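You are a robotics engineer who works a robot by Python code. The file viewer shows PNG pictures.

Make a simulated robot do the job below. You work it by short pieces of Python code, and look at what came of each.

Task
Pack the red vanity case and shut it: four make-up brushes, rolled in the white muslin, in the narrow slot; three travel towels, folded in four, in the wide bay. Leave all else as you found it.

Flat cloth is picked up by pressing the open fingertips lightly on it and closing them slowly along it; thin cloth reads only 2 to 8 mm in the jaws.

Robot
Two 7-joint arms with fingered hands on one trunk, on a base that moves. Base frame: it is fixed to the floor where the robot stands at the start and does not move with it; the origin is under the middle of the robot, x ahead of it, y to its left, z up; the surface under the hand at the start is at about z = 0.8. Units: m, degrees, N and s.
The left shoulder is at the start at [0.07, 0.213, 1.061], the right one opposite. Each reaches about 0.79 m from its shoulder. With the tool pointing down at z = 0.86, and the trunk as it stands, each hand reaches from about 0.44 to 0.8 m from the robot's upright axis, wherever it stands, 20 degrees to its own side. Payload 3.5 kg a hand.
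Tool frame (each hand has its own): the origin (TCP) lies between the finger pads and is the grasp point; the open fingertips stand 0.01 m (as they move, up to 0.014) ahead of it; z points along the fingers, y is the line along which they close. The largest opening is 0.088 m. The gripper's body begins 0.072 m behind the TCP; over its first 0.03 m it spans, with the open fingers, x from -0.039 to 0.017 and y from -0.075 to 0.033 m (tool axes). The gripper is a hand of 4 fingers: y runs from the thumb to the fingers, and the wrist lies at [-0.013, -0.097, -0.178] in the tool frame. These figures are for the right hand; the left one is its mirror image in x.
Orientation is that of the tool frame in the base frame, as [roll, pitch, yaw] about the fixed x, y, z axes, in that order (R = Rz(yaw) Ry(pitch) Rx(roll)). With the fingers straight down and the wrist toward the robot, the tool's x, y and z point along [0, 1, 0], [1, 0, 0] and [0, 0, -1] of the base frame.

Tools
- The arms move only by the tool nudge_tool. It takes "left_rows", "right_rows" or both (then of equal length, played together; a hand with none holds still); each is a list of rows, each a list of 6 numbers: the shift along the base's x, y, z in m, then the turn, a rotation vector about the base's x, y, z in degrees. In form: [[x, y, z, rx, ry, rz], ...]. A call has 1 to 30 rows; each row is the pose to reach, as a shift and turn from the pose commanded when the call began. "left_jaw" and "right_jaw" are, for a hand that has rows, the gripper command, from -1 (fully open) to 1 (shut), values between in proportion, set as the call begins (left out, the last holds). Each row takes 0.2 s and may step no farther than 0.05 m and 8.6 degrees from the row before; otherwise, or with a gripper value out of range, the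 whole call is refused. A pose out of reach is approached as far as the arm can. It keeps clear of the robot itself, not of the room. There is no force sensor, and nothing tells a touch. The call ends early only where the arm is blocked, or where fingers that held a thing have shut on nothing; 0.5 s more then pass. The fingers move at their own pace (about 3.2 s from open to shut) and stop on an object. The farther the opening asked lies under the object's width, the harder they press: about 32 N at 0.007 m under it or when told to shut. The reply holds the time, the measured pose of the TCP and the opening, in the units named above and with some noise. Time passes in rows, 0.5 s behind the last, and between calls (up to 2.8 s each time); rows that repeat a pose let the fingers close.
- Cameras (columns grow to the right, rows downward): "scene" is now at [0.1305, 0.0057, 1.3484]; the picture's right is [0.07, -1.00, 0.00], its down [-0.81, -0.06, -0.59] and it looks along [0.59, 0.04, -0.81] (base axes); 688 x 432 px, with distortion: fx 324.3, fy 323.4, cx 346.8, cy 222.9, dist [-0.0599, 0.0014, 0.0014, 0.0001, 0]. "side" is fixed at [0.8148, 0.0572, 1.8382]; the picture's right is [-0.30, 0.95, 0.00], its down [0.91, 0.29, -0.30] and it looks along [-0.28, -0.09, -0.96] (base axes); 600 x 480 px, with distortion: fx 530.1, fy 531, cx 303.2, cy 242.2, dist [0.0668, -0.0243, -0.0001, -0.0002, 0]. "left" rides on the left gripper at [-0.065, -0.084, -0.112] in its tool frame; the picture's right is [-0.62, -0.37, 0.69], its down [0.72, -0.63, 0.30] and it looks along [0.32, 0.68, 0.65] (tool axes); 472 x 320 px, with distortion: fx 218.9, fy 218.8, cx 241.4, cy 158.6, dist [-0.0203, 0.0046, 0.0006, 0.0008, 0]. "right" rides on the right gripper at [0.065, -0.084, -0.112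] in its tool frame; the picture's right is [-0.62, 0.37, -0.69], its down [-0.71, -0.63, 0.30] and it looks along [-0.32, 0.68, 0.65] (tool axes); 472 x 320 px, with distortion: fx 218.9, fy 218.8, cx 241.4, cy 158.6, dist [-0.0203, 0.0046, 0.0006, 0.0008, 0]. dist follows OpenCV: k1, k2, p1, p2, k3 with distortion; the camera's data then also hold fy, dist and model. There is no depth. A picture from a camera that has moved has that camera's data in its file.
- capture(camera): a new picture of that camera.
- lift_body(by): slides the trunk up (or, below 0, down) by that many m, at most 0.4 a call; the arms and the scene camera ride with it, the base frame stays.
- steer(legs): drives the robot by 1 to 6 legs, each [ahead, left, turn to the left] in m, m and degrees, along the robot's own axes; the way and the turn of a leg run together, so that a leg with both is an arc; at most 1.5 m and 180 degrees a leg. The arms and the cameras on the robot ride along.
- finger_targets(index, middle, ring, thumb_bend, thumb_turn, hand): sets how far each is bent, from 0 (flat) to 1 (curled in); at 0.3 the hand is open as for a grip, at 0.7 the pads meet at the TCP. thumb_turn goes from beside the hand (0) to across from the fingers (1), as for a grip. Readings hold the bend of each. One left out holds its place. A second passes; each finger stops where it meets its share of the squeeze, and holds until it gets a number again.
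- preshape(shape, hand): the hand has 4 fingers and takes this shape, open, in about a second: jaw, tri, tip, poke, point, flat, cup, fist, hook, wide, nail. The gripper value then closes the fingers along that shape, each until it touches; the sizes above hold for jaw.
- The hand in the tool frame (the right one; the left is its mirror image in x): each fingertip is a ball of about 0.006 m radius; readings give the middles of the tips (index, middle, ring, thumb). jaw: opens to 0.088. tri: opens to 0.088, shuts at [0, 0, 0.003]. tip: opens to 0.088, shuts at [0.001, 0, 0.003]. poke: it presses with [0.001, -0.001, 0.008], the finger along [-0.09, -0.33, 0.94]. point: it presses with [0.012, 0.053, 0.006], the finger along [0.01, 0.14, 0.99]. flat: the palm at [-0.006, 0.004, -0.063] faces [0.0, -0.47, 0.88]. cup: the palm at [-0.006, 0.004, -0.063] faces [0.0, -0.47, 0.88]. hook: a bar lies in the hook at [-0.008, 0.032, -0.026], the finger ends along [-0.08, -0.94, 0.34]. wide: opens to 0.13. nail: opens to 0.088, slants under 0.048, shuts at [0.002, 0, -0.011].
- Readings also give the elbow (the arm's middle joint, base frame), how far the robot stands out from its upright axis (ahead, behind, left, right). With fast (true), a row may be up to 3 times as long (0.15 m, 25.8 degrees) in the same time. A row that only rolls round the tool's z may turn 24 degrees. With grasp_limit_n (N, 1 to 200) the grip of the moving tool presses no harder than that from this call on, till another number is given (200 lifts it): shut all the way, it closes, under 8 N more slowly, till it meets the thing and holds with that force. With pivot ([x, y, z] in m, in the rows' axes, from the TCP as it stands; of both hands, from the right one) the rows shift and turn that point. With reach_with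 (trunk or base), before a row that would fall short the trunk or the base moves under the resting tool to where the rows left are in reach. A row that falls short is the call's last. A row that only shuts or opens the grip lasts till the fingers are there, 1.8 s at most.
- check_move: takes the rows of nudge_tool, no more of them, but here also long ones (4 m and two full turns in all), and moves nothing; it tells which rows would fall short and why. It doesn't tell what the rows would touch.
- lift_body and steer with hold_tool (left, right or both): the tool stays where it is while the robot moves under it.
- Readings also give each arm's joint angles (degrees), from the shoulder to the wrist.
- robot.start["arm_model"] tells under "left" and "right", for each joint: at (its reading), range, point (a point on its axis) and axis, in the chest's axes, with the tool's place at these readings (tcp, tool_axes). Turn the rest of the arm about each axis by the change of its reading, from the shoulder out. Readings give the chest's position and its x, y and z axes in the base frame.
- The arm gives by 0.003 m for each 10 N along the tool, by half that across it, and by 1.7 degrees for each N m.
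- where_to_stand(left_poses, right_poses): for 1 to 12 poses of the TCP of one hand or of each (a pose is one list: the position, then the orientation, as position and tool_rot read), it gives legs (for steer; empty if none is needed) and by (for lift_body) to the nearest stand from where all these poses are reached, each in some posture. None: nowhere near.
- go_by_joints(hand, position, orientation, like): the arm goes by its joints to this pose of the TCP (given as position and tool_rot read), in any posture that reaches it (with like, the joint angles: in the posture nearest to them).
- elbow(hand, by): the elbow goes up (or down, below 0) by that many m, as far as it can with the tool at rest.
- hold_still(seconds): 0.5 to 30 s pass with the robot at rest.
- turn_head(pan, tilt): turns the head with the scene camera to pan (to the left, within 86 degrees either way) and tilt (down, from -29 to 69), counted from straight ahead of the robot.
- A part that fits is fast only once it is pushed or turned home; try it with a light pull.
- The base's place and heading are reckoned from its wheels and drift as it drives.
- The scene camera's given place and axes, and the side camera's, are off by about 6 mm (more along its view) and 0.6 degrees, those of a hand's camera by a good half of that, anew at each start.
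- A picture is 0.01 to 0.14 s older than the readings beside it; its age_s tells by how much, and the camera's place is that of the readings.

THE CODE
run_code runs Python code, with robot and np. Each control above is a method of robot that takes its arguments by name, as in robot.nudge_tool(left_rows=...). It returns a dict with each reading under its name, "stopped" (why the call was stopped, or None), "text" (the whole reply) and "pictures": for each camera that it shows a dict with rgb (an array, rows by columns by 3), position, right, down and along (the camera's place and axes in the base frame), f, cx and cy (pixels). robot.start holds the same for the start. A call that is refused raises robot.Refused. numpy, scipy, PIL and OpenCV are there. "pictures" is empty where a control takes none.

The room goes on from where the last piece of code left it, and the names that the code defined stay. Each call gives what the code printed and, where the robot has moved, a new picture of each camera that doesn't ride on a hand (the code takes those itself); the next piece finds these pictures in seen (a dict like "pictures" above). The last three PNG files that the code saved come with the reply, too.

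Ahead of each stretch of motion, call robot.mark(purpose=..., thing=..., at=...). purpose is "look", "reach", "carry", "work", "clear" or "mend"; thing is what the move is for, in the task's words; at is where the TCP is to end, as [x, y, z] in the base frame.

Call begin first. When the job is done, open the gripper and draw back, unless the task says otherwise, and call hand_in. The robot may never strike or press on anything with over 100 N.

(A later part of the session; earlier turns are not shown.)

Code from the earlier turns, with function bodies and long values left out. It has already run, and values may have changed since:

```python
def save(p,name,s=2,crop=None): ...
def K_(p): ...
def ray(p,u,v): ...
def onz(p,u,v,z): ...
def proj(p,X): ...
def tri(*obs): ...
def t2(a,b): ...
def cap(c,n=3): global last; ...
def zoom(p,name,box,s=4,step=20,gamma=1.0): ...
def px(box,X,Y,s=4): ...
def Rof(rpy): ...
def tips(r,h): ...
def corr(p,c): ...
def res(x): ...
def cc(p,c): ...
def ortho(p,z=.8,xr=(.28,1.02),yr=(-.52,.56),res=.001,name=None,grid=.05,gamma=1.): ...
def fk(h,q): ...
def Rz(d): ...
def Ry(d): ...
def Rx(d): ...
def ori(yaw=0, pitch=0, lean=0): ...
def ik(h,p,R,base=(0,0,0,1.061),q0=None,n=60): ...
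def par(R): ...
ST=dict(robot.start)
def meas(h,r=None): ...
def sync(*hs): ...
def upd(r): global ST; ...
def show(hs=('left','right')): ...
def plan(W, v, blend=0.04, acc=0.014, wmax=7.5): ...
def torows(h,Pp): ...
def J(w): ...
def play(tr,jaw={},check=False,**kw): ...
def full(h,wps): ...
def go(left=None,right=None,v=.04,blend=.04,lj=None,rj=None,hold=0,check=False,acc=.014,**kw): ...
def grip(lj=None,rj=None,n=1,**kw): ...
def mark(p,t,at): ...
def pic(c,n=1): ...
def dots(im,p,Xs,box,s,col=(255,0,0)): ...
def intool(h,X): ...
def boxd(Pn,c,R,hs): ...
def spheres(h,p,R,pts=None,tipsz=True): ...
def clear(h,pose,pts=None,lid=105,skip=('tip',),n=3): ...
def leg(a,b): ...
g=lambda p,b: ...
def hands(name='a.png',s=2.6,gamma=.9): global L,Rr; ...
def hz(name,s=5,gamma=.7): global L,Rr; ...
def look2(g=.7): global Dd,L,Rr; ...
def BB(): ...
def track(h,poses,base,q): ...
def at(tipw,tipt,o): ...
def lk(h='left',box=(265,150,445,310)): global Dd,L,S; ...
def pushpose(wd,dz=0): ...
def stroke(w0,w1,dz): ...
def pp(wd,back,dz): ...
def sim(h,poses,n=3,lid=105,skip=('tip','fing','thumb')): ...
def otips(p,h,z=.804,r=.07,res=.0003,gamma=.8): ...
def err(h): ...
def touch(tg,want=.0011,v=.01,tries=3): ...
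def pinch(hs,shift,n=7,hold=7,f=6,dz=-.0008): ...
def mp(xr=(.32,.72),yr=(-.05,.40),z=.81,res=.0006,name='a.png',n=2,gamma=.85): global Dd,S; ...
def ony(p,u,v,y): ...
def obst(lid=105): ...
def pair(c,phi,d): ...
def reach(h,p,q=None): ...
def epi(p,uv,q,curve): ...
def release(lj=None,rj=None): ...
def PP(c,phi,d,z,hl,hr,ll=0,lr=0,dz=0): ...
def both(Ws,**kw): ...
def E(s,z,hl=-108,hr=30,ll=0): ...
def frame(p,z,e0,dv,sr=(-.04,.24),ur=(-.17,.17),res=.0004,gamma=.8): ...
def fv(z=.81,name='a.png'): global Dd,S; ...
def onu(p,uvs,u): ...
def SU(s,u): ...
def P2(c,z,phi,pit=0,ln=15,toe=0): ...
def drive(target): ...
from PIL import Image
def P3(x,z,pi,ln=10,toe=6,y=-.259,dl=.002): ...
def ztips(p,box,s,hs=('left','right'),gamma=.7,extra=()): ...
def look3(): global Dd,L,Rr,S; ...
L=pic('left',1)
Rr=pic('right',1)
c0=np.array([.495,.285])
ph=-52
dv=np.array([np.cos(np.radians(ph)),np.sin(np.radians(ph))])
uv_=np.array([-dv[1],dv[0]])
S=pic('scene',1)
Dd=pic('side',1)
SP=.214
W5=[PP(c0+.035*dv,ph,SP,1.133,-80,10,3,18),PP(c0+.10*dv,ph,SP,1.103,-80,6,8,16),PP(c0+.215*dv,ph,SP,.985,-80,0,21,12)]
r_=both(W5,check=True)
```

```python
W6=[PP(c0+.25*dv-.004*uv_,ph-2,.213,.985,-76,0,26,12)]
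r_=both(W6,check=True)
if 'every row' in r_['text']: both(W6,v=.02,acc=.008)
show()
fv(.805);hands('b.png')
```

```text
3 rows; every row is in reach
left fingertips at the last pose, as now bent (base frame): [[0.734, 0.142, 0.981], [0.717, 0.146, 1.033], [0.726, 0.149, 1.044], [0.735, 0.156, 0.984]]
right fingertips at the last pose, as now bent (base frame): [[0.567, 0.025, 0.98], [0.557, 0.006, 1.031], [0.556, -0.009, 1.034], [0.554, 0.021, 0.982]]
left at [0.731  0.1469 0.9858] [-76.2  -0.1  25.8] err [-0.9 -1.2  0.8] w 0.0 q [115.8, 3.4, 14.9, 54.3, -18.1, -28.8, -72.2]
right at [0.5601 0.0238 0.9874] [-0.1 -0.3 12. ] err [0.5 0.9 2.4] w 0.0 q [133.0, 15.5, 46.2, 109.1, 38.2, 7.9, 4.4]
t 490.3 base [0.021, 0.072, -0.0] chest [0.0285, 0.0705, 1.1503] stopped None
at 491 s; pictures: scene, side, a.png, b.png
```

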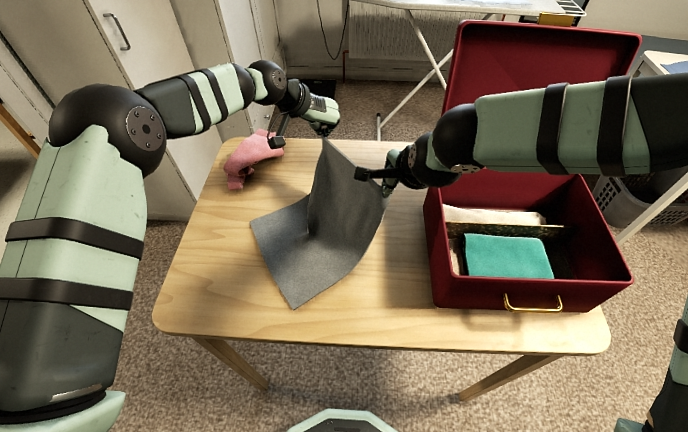

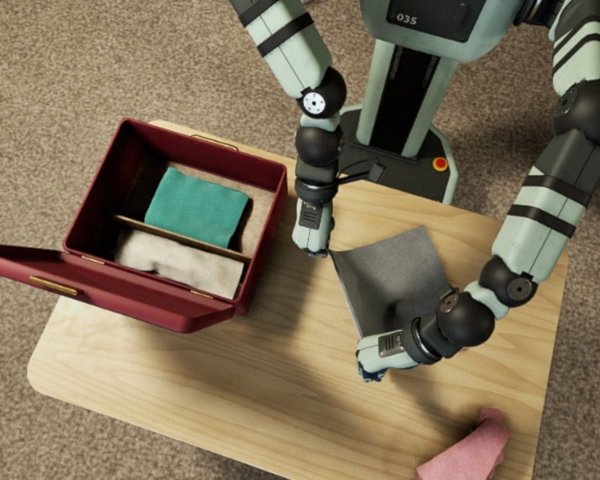

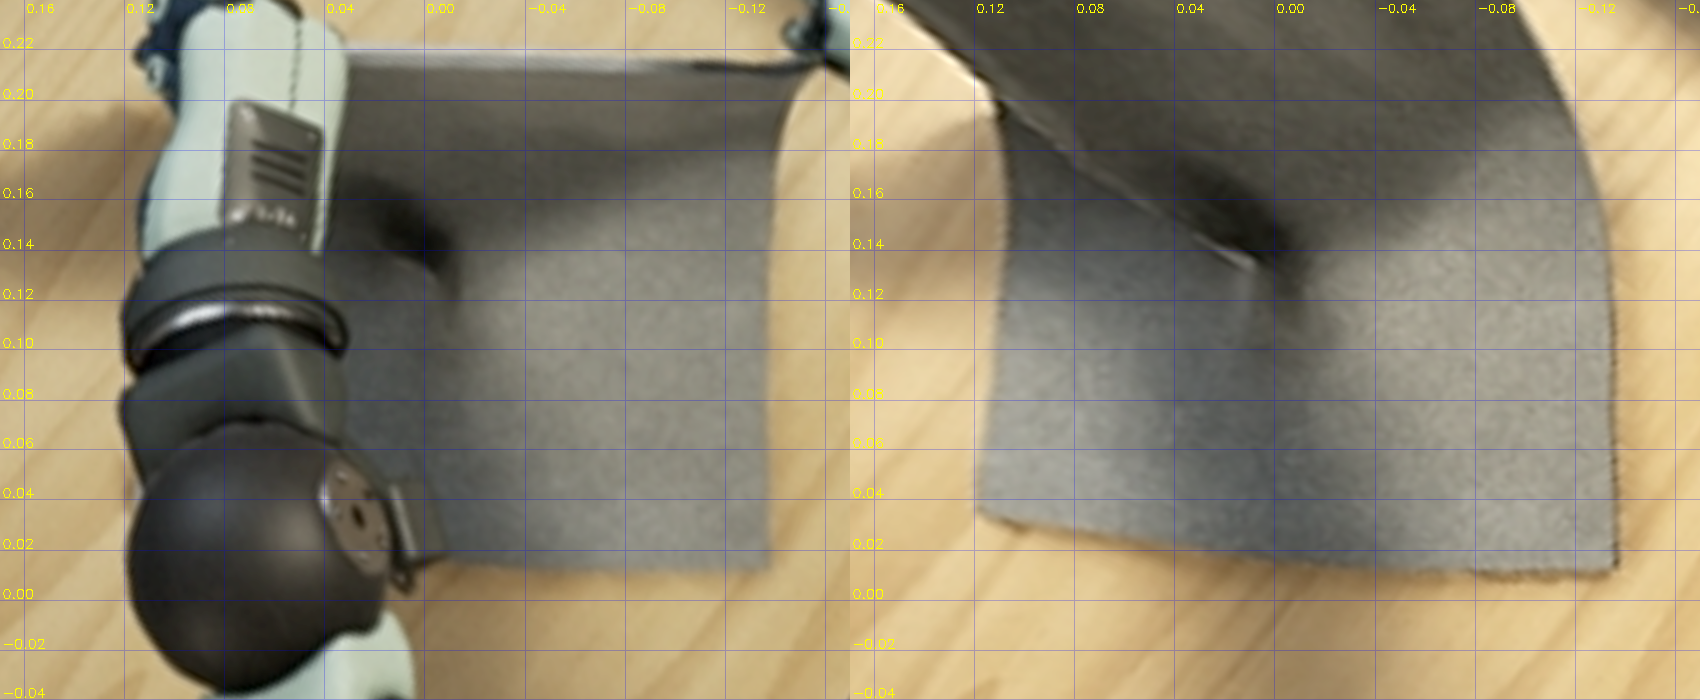

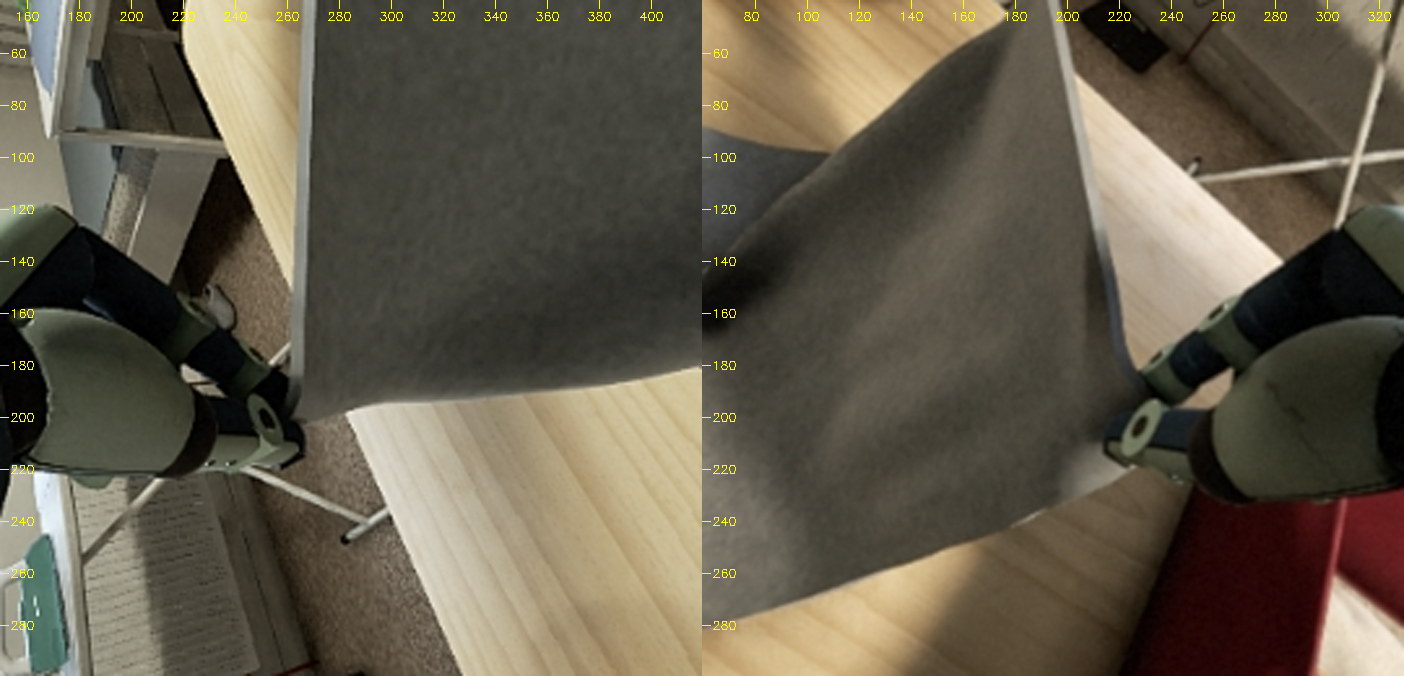

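```python
mark('mend','gray travel towel',[.55,.03,.985])
W7=[PP(c0+.222*dv-.004*uv_,ph-1,.213,1.043,-78,2,24,13)]
r_=both(W7,check=True)
if 'every row' in r_['text']: both(W7,v=.022,acc=.008)
show()
fv(.805)
```

```text
4 rows; every row is in reach
left fingertips at the last pose, as now bent (base frame): [[0.714, 0.166, 1.039], [0.7, 0.171, 1.091], [0.71, 0.174, 1.102], [0.717, 0.179, 1.041]]
right fingertips at the last pose, as now bent (base frame): [[0.551, 0.046, 1.038], [0.542, 0.025, 1.089], [0.541, 0.01, 1.092], [0.538, 0.042, 1.04]]
left at [0.7122 0.1706 1.0432] [-78.    0.   23.8] err [-1.4 -1.1  0.2] w 0.0 q [123.9, 7.2, 14.4, 58.5, -20.5, -35.9, -71.2]
right at [0.543  0.0437 1.0453] [ 1.8 -0.1 12.8] err [-0.5  0.2  2.3] w 0.0 q [140.5, 15.5, 50.4, 109.8, 40.7, -0.3, 6.3]
t 491.9 base [0.021, 0.072, -0.0] chest [0.0282, 0.0707, 1.1503] stopped None
at 492 s; pictures: scene, side, a.png
```

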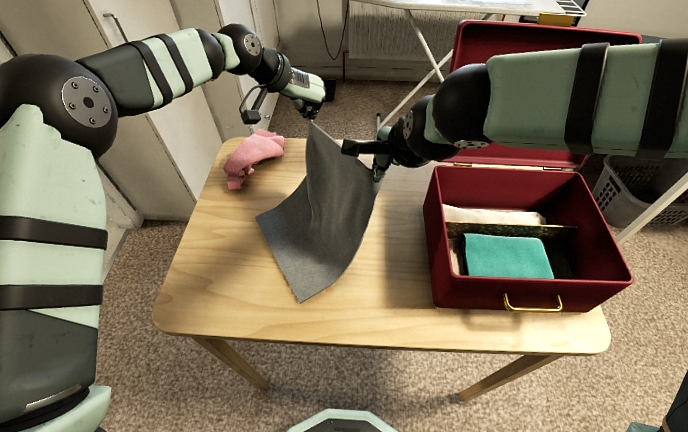

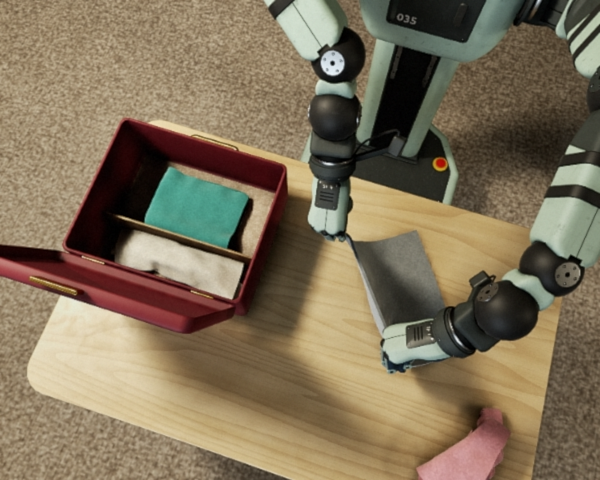

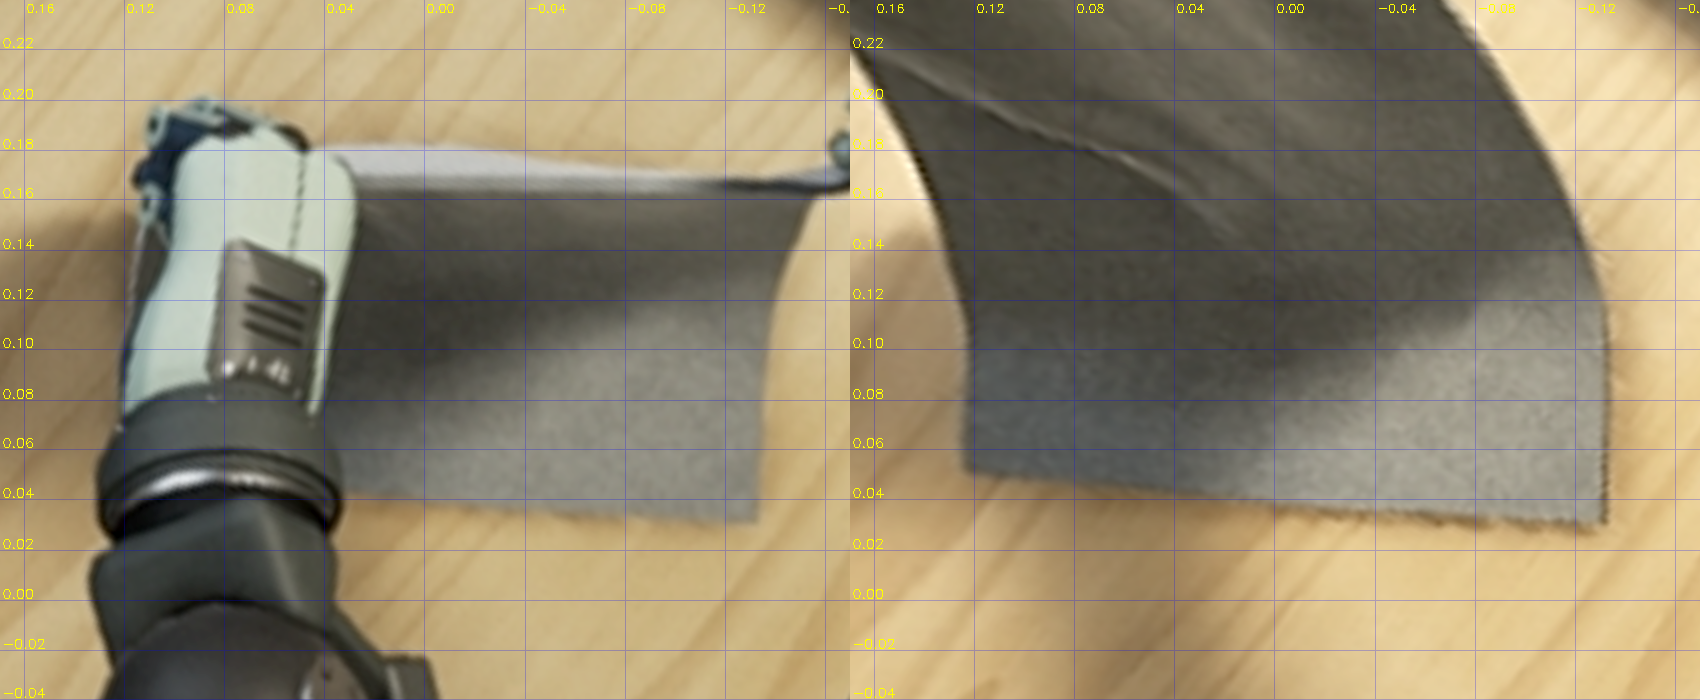

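```python
e0=c0+.041*dv-.0045*uv_;ph=-56.5;dv=np.array([np.cos(np.radians(ph)),np.sin(np.radians(ph))]);uv_=np.array([-dv[1],dv[0]])
def E(s,z,hl=-82,hr=0,ll=10,lr=12,u=-.005,sp=.213,rot=0,dz=0): return PP(e0+s*dv+u*uv_,ph+rot,sp,z,hl,hr,ll,lr,dz)
W8=[E(.212,1.0,ll=24,u=.002,dz=.004),E(.19,.966,ll=21,dz=.004),E(.11,.908,ll=13,hr=3,dz=.003)]
W9=[E(.06,.86,ll=8,hr=5),E(.021,.824,ll=4,hr=8)]
sim('left',[w[0] for w in W8+W9]);sim('right',[w[1] for w in W8+W9])
r_=both(W8+W9,check=True)
mark('work','gray travel towel',W9[-1][1][:3])
if 'every row' in r_['text']: both(W8,v=.025,blend=.025,acc=.008)
show()
fv(.805);hands('b.png')
```

```text
left [0.724, 0.133, 1.002, -82.0, 0.0, 24.0] e 0.0001 [112, 3, 18, 44, -21, -39, -73] elb [0.37 0.29 1.24] (0.19, 'lid', 'palm')
left [0.706, 0.148, 0.968, -82.0, 0.0, 21.0] e 0.0001 [112, 5, 16, 51, -22, -36, -74] elb [0.37 0.3  1.24] (0.193, 'lid', 'palm')
left [0.662, 0.214, 0.91, -82.0, 0.0, 13.0] e 0.0 [110, 13, 13, 59, -27, -37, -77] elb [0.37 0.35 1.23] (0.146, 'table', 'thumb2')
left [0.634, 0.256, 0.86, -82.0, 0.0, 8.0] e 0.0002 [105, 18, 11, 59, -29, -40, -80] elb [0.37 0.37 1.2 ] (0.097, 'table', 'thumb2')
left [0.613, 0.288, 0.824, -82.0, 0.0, 4.0] e 0.0002 [100, 22, 11, 56, -31, -43, -81] elb [0.37 0.39 1.17] (0.062, 'table', 'thumb2')
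right [0.547, 0.015, 0.998, 0.0, 0.0, 12.0] e 0.0002 [135, 17, 46, 111, 38, 7, 4] elb [ 0.31 -0.21  1.34] (0.119, 'lwall', 'palm')
right [0.529, 0.03, 0.964, 0.0, 0.0, 12.0] e 0.0001 [131, 15, 46, 114, 38, 13, 8] elb [ 0.32 -0.2   1.33] (0.103, 'lwall', 'palm')
right [0.484, 0.097, 0.907, 3.0, 0.0, 12.0] e 0.0 [124, 1, 49, 115, 41, 23, 19] elb [ 0.35 -0.13  1.3 ] (0.106, 'lwall', 'palm')
right [0.457, 0.138, 0.86, 5.0, 0.0, 12.0] e 0.0 [117, -9, 49, 111, 43, 28, 24] elb [ 0.36 -0.08  1.26] (0.094, 'table', 'palm')
right [0.435, 0.171, 0.824, 8.0, 0.0, 12.0] e 0.0 [111, -16, 48, 107, 43, 31, 25] elb [ 0.36 -0.04  1.23] (0.058, 'table', 'palm')
11 rows; every row is in reach
left fingertips at the last pose, as now bent (base frame): [[0.612, 0.283, 0.82], [0.616, 0.291, 0.874], [0.629, 0.293, 0.881], [0.616, 0.296, 0.821]]
right fingertips at the last pose, as now bent (base frame): [[0.442, 0.174, 0.819], [0.435, 0.154, 0.87], [0.436, 0.139, 0.873], [0.43, 0.169, 0.821]]
left at [0.6613 0.2139 0.91  ] [-82.1  -0.3  12.8] err [-0.7 -0.3  0.5] w 0.0 q [112.6, 15.0, 14.2, 63.6, -23.7, -36.3, -80.1]
right at [0.4846 0.097  0.9085] [ 2.9 -0.4 11.7] err [0.2 0.3 2. ] w 0.0 q [124.7, 0.5, 49.7, 116.7, 42.5, 23.4, 21.3]
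t 494.8 base [0.021, 0.0719, -0.0] chest [0.0283, 0.0714, 1.1507] stopped None
at 495 s; pictures: scene, side, a.png, b.png
```

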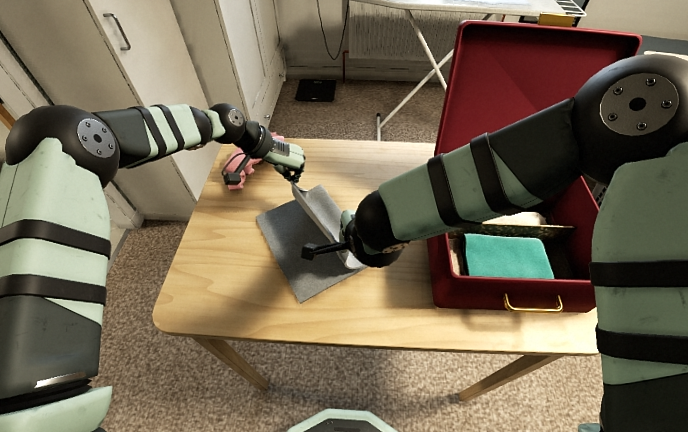

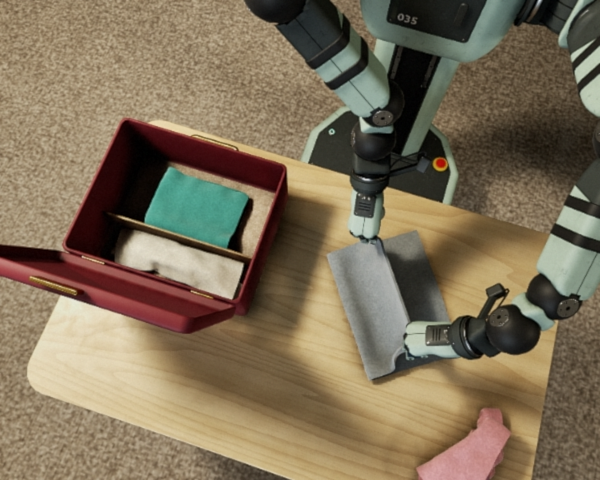

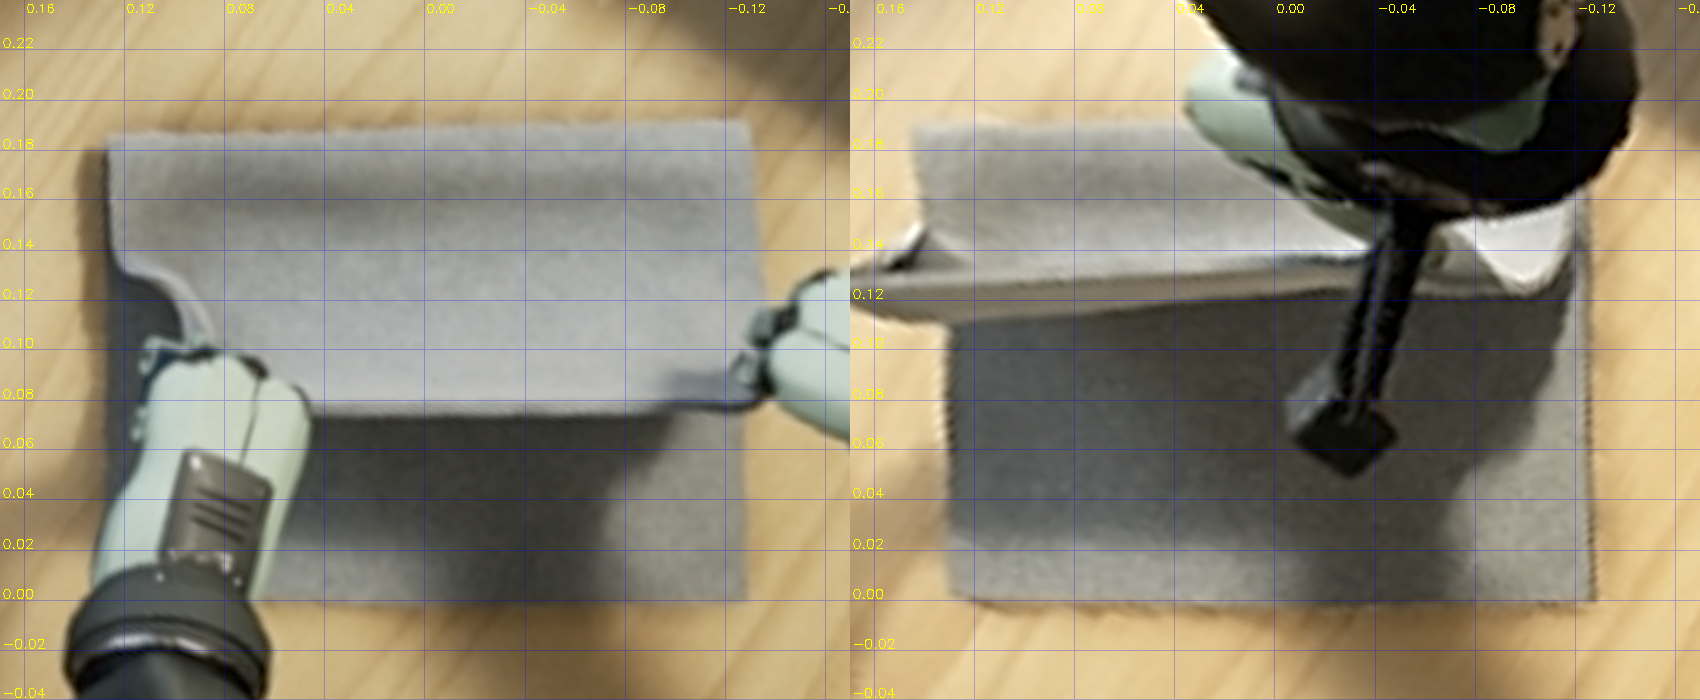

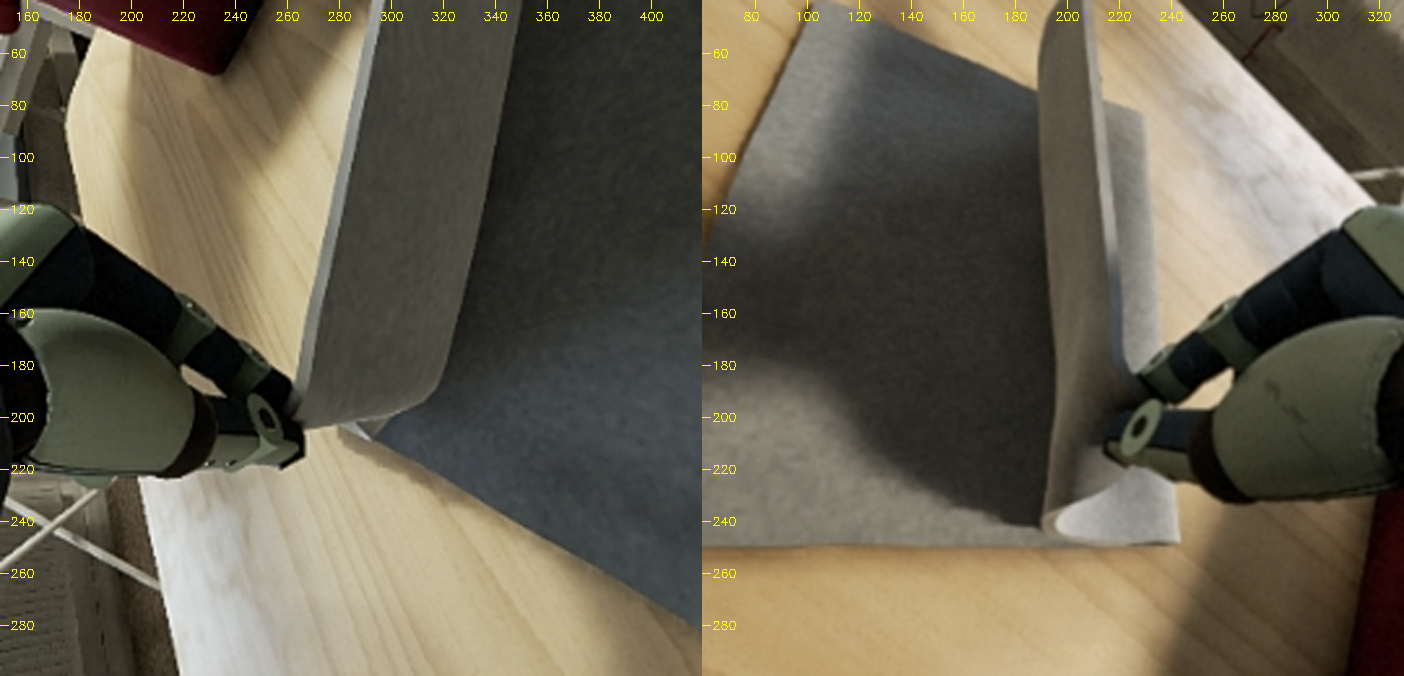

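```python
W9=[E(.06,.86,ll=8,hr=5,u=-.003),E(.018,.824,ll=4,hr=8,u=-.003,rot=-1)]
both(W9,v=.02,blend=.02,acc=.008)
show()
fv(.81);hands('b.png')
```

```text
left at [0.6138 0.2907 0.8262] [-81.8  -0.3   3.8] err [-0.2  0.2  2.2] w 0.0 q [102.3, 23.4, 11.9, 59.7, -28.6, -42.8, -83.4]
right at [0.4339 0.1759 0.8255] [ 7.7 -0.3 11.7] err [-0.4 -0.1  1.5] w 0.0 q [107.4, -14.0, 53.5, 106.7, 50.0, 33.3, 24.1]
t 496.9 base [0.021, 0.0719, -0.1] chest [0.0276, 0.0722, 1.1503] stopped None
at 497 s; pictures: scene, side, a.png, b.png
```

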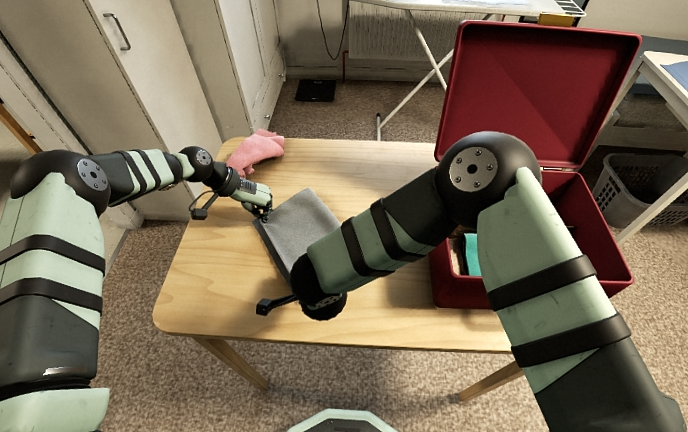

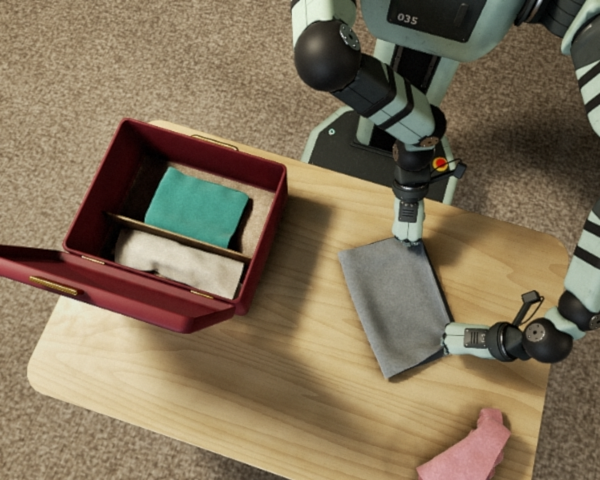

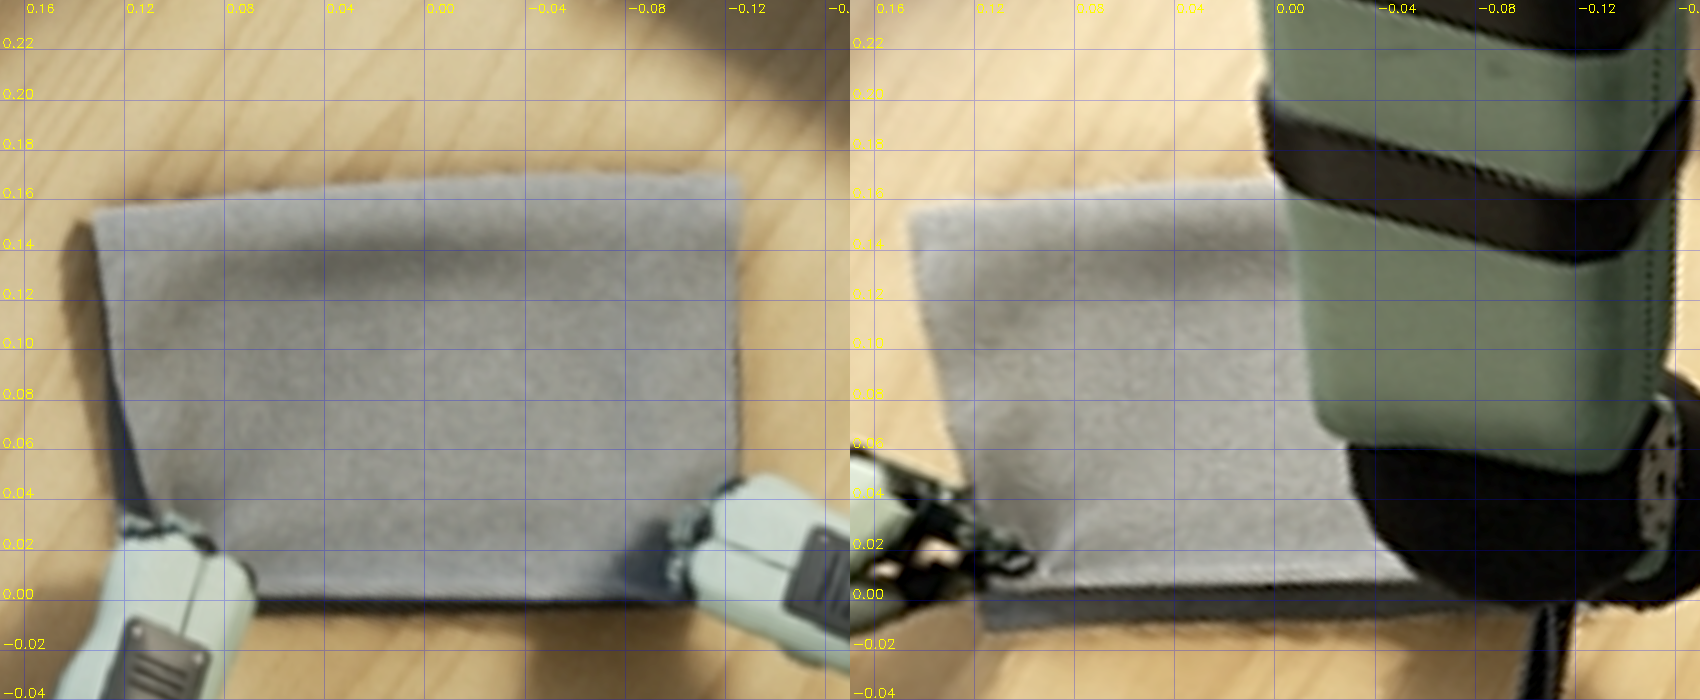

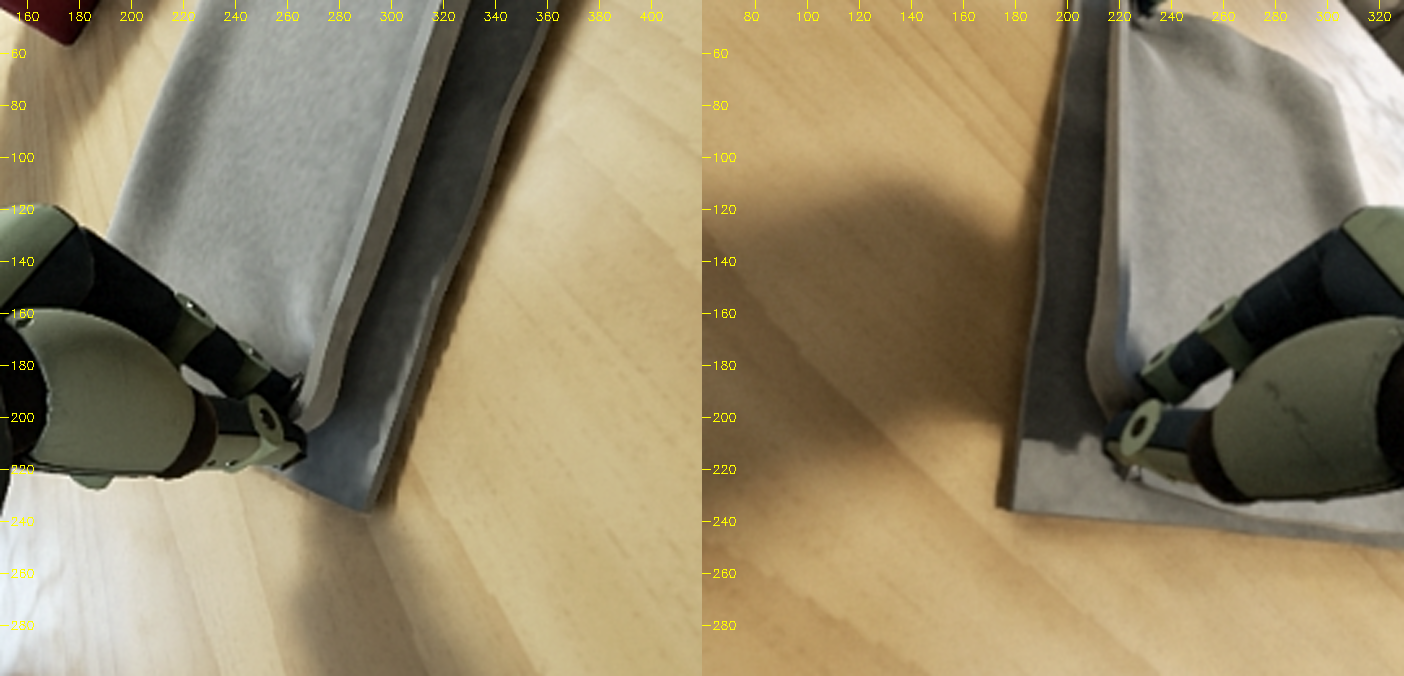

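```python
hd=ph+90
WL=[SU(-.012,.108)+[.834,-82,0,4],SU(-.03,.105)+[.89,-65,0,0],SU(-.015,.05)+[.91,-10,0,-8],SU(.008,0)+[.87,hd,0,-15]]
WR=[SU(-.008,-.109)+[.834,8,0,12],SU(.0,-.11)+[.885,12,0,12],SU(.125,-.05)+[.895,25,0,15],SU(.145,0)+[.87,hd,0,15]]
sim('left',WL);sim('right',WR);r_=go(left=WL,right=WR,check=True)
if 'every row' in r_['text']:
    mark('clear','gray travel towel',WR[-1][:3])
    release(lj=J(.03),rj=J(.035))
    go(left=WL,right=WR,v=[.025,.04,.04,.04],blend=[.015,.04,.04],acc=.012,lj=J(.056),rj=J(.056))
show()
fv(.81);hands('b.png')
```

```text
left [0.6, 0.32, 0.834, -82.0, 0.0, 4.0] e 0.0001 [104, 26, 10, 60, -30, -45, -85] elb [0.36 0.41 1.19] (0.064, 'table', 'thumb2')
left [0.588, 0.333, 0.89, -65.0, 0.0, 0.0] e 0.0 [119, 30, 6, 76, -23, -37, -75] elb [0.33 0.43 1.25] (0.083, 'table', 'thumb2')
left [0.55, 0.29, 0.91, -10.0, 0.0, -8.0] e 0.0001 [135, 29, 10, 111, 3, 7, -29] elb [0.3  0.42 1.32] (0.132, 'table', 'palm')
left [0.521, 0.243, 0.87, 33.5, 0.0, -15.0] e 0.0001 [126, 10, 25, 120, 39, 29, 44] elb [0.34 0.32 1.3 ] (0.103, 'table', 'palm')
right [0.421, 0.196, 0.834, 8.0, 0.0, 12.0] e 0.0002 [108, -17, 56, 104, 52, 31, 25] elb [ 0.36 -0.03  1.22] (0.06, 'table', 'palm')
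right [0.425, 0.189, 0.885, 12.0, 0.0, 12.0] e 0.0 [115, -10, 60, 110, 51, 26, 20] elb [ 0.36 -0.06  1.26] (0.079, 'table', 'palm')
right [0.544, 0.118, 0.895, 25.0, 0.0, 15.0] e 0.0 [112, 11, 49, 96, 22, 9, -24] elb [ 0.37 -0.18  1.24] (0.12, 'lwall', 'flange')
right [0.597, 0.129, 0.87, 33.5, 0.0, 15.0] e 0.0 [104, 5, 47, 75, 15, -6, -36] elb [ 0.38 -0.15  1.2 ] (0.103, 'table', 'palm')
21 rows; every row is in reach
left fingertips at the last pose, as now bent (base frame): [[0.526, 0.244, 0.867], [0.509, 0.258, 0.916], [0.499, 0.27, 0.918], [0.514, 0.241, 0.866]]
right fingertips at the last pose, as now bent (base frame): [[0.602, 0.135, 0.865], [0.605, 0.112, 0.915], [0.613, 0.098, 0.918], [0.593, 0.125, 0.867]]
left at [0.521  0.2426 0.8702] [ 33.5  -0.1 -15. ] err [-0.1 -0.6  0.2] w 0.0559 q [126.9, 9.0, 24.2, 122.0, 38.9, 29.6, 46.2]
right at [0.5963 0.1295 0.8697] [33.4  0.  15. ] err [-0.4  0.5 -0.3] w 0.0549 q [104.3, 6.7, 48.9, 77.5, 16.9, -4.7, -37.0]
t 504.6 base [0.021, 0.072, -0.0] chest [0.0282, 0.0709, 1.1499] stopped None
at 505 s; pictures: scene, side, a.png, b.png
```

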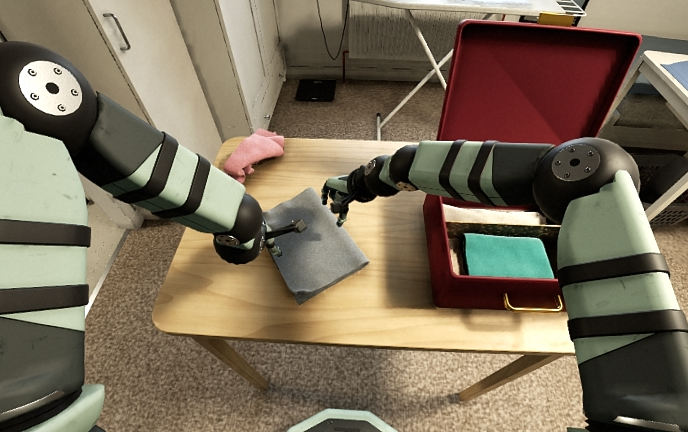

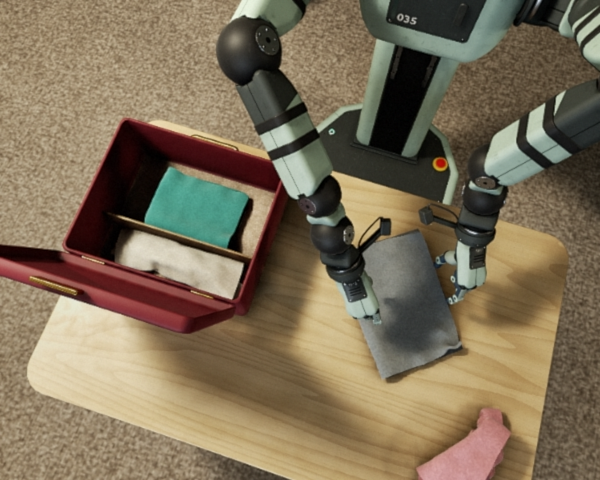

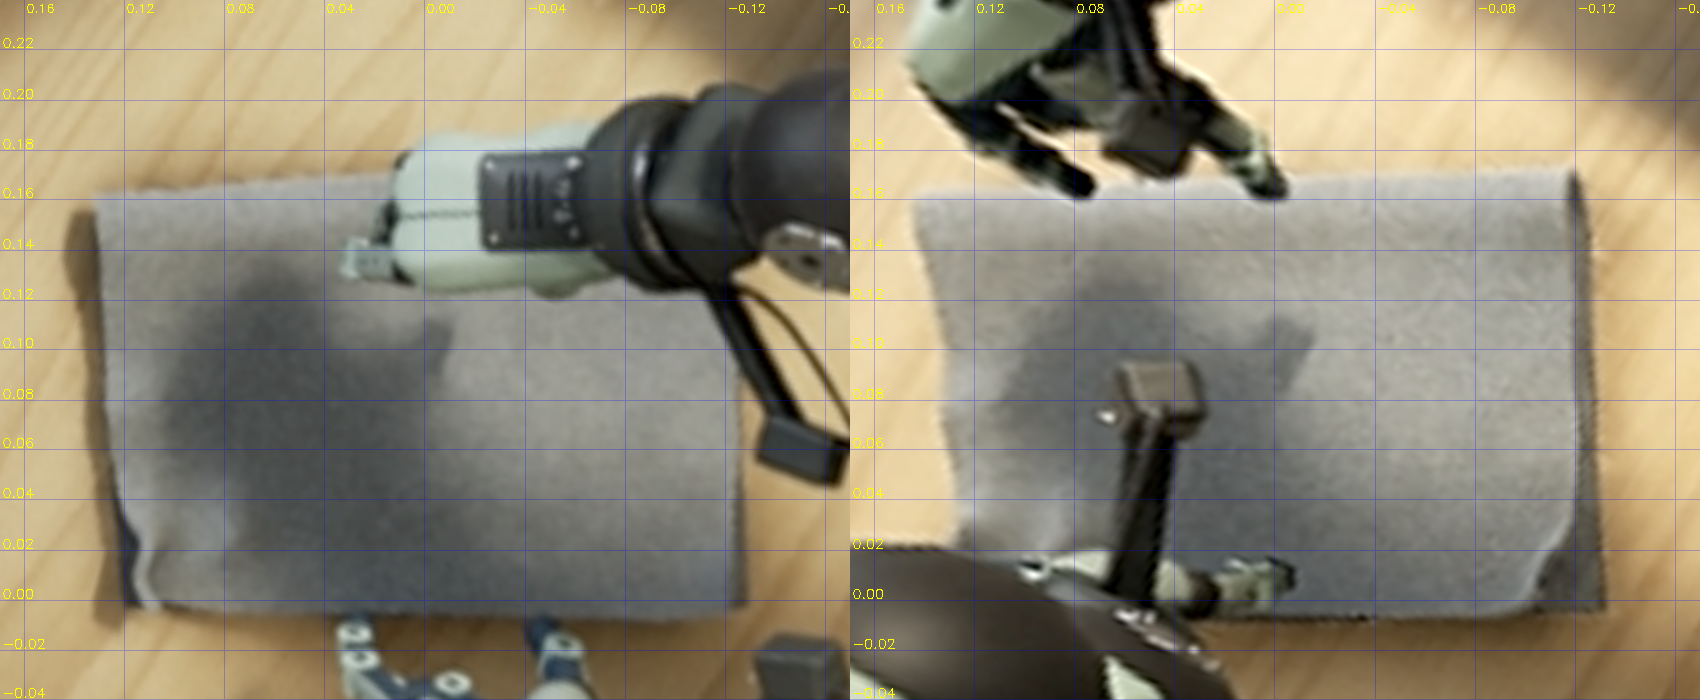

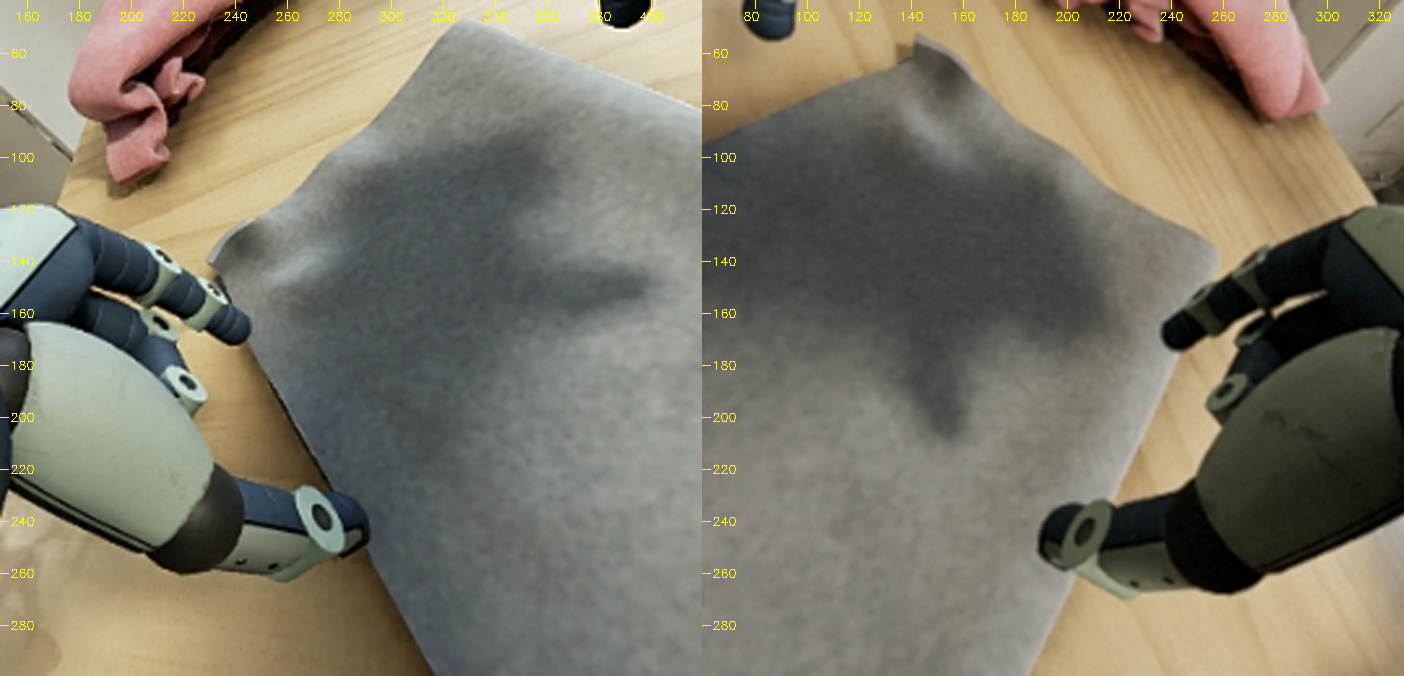

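```python
mark('reach','gray travel towel',SU(.146,.002)+[.815])
tl=SU(.011,-.004);tr=SU(.146,.002)
go(left=[tl+[.835,hd,0,-15]],right=[tr+[.835,hd,0,15]],v=.025)
touch({'left':tl+[.8155,hd,0,-15],'right':tr+[.8145,hd,0,15]},v=.012)
mark('work','gray travel towel',tr+[.816])
pinch(['left','right'],0.0,n=6,hold=3,f=9,dz=0)
show(['left','right']);print(ST['left_fingertips'],ST['right_fingertips'])
fv(.81);hands('b.png')
```

```text
{'left': (np.float64(0.8178), np.float64(2.3)), 'right': (np.float64(0.8157), np.float64(1.2))}
left at [0.5203 0.2373 0.8175] [ 33.5  -0.1 -15.3] err [ 0.9 -1.2  2. ] w 0.0005 q [116.6, 7.2, 23.5, 116.7, 38.2, 35.4, 46.9]
right at [0.5982 0.1299 0.8158] [33.4  0.  15.2] err [-0.7  0.6  1.3] w 0.0013 q [96.8, 4.3, 46.1, 71.3, 12.6, -3.4, -39.4]
t 511.4 base [0.021, 0.072, -0.0] chest [0.0274, 0.0709, 1.1501] stopped None
[[-0.0023, 0.0041, 0.0041], [0.007, -0.002, -0.049], [0.0206, -0.0048, -0.0547], [-0.0004, -0.0144, 0.0028]] [[0.0013, 0.0026, 0.0025], [-0.0072, -0.0029, -0.0489], [-0.0219, -0.004, -0.0553], [0.0001, -0.0146, 0.0024]]
at 511 s; pictures: scene, side, a.png, b.png
```

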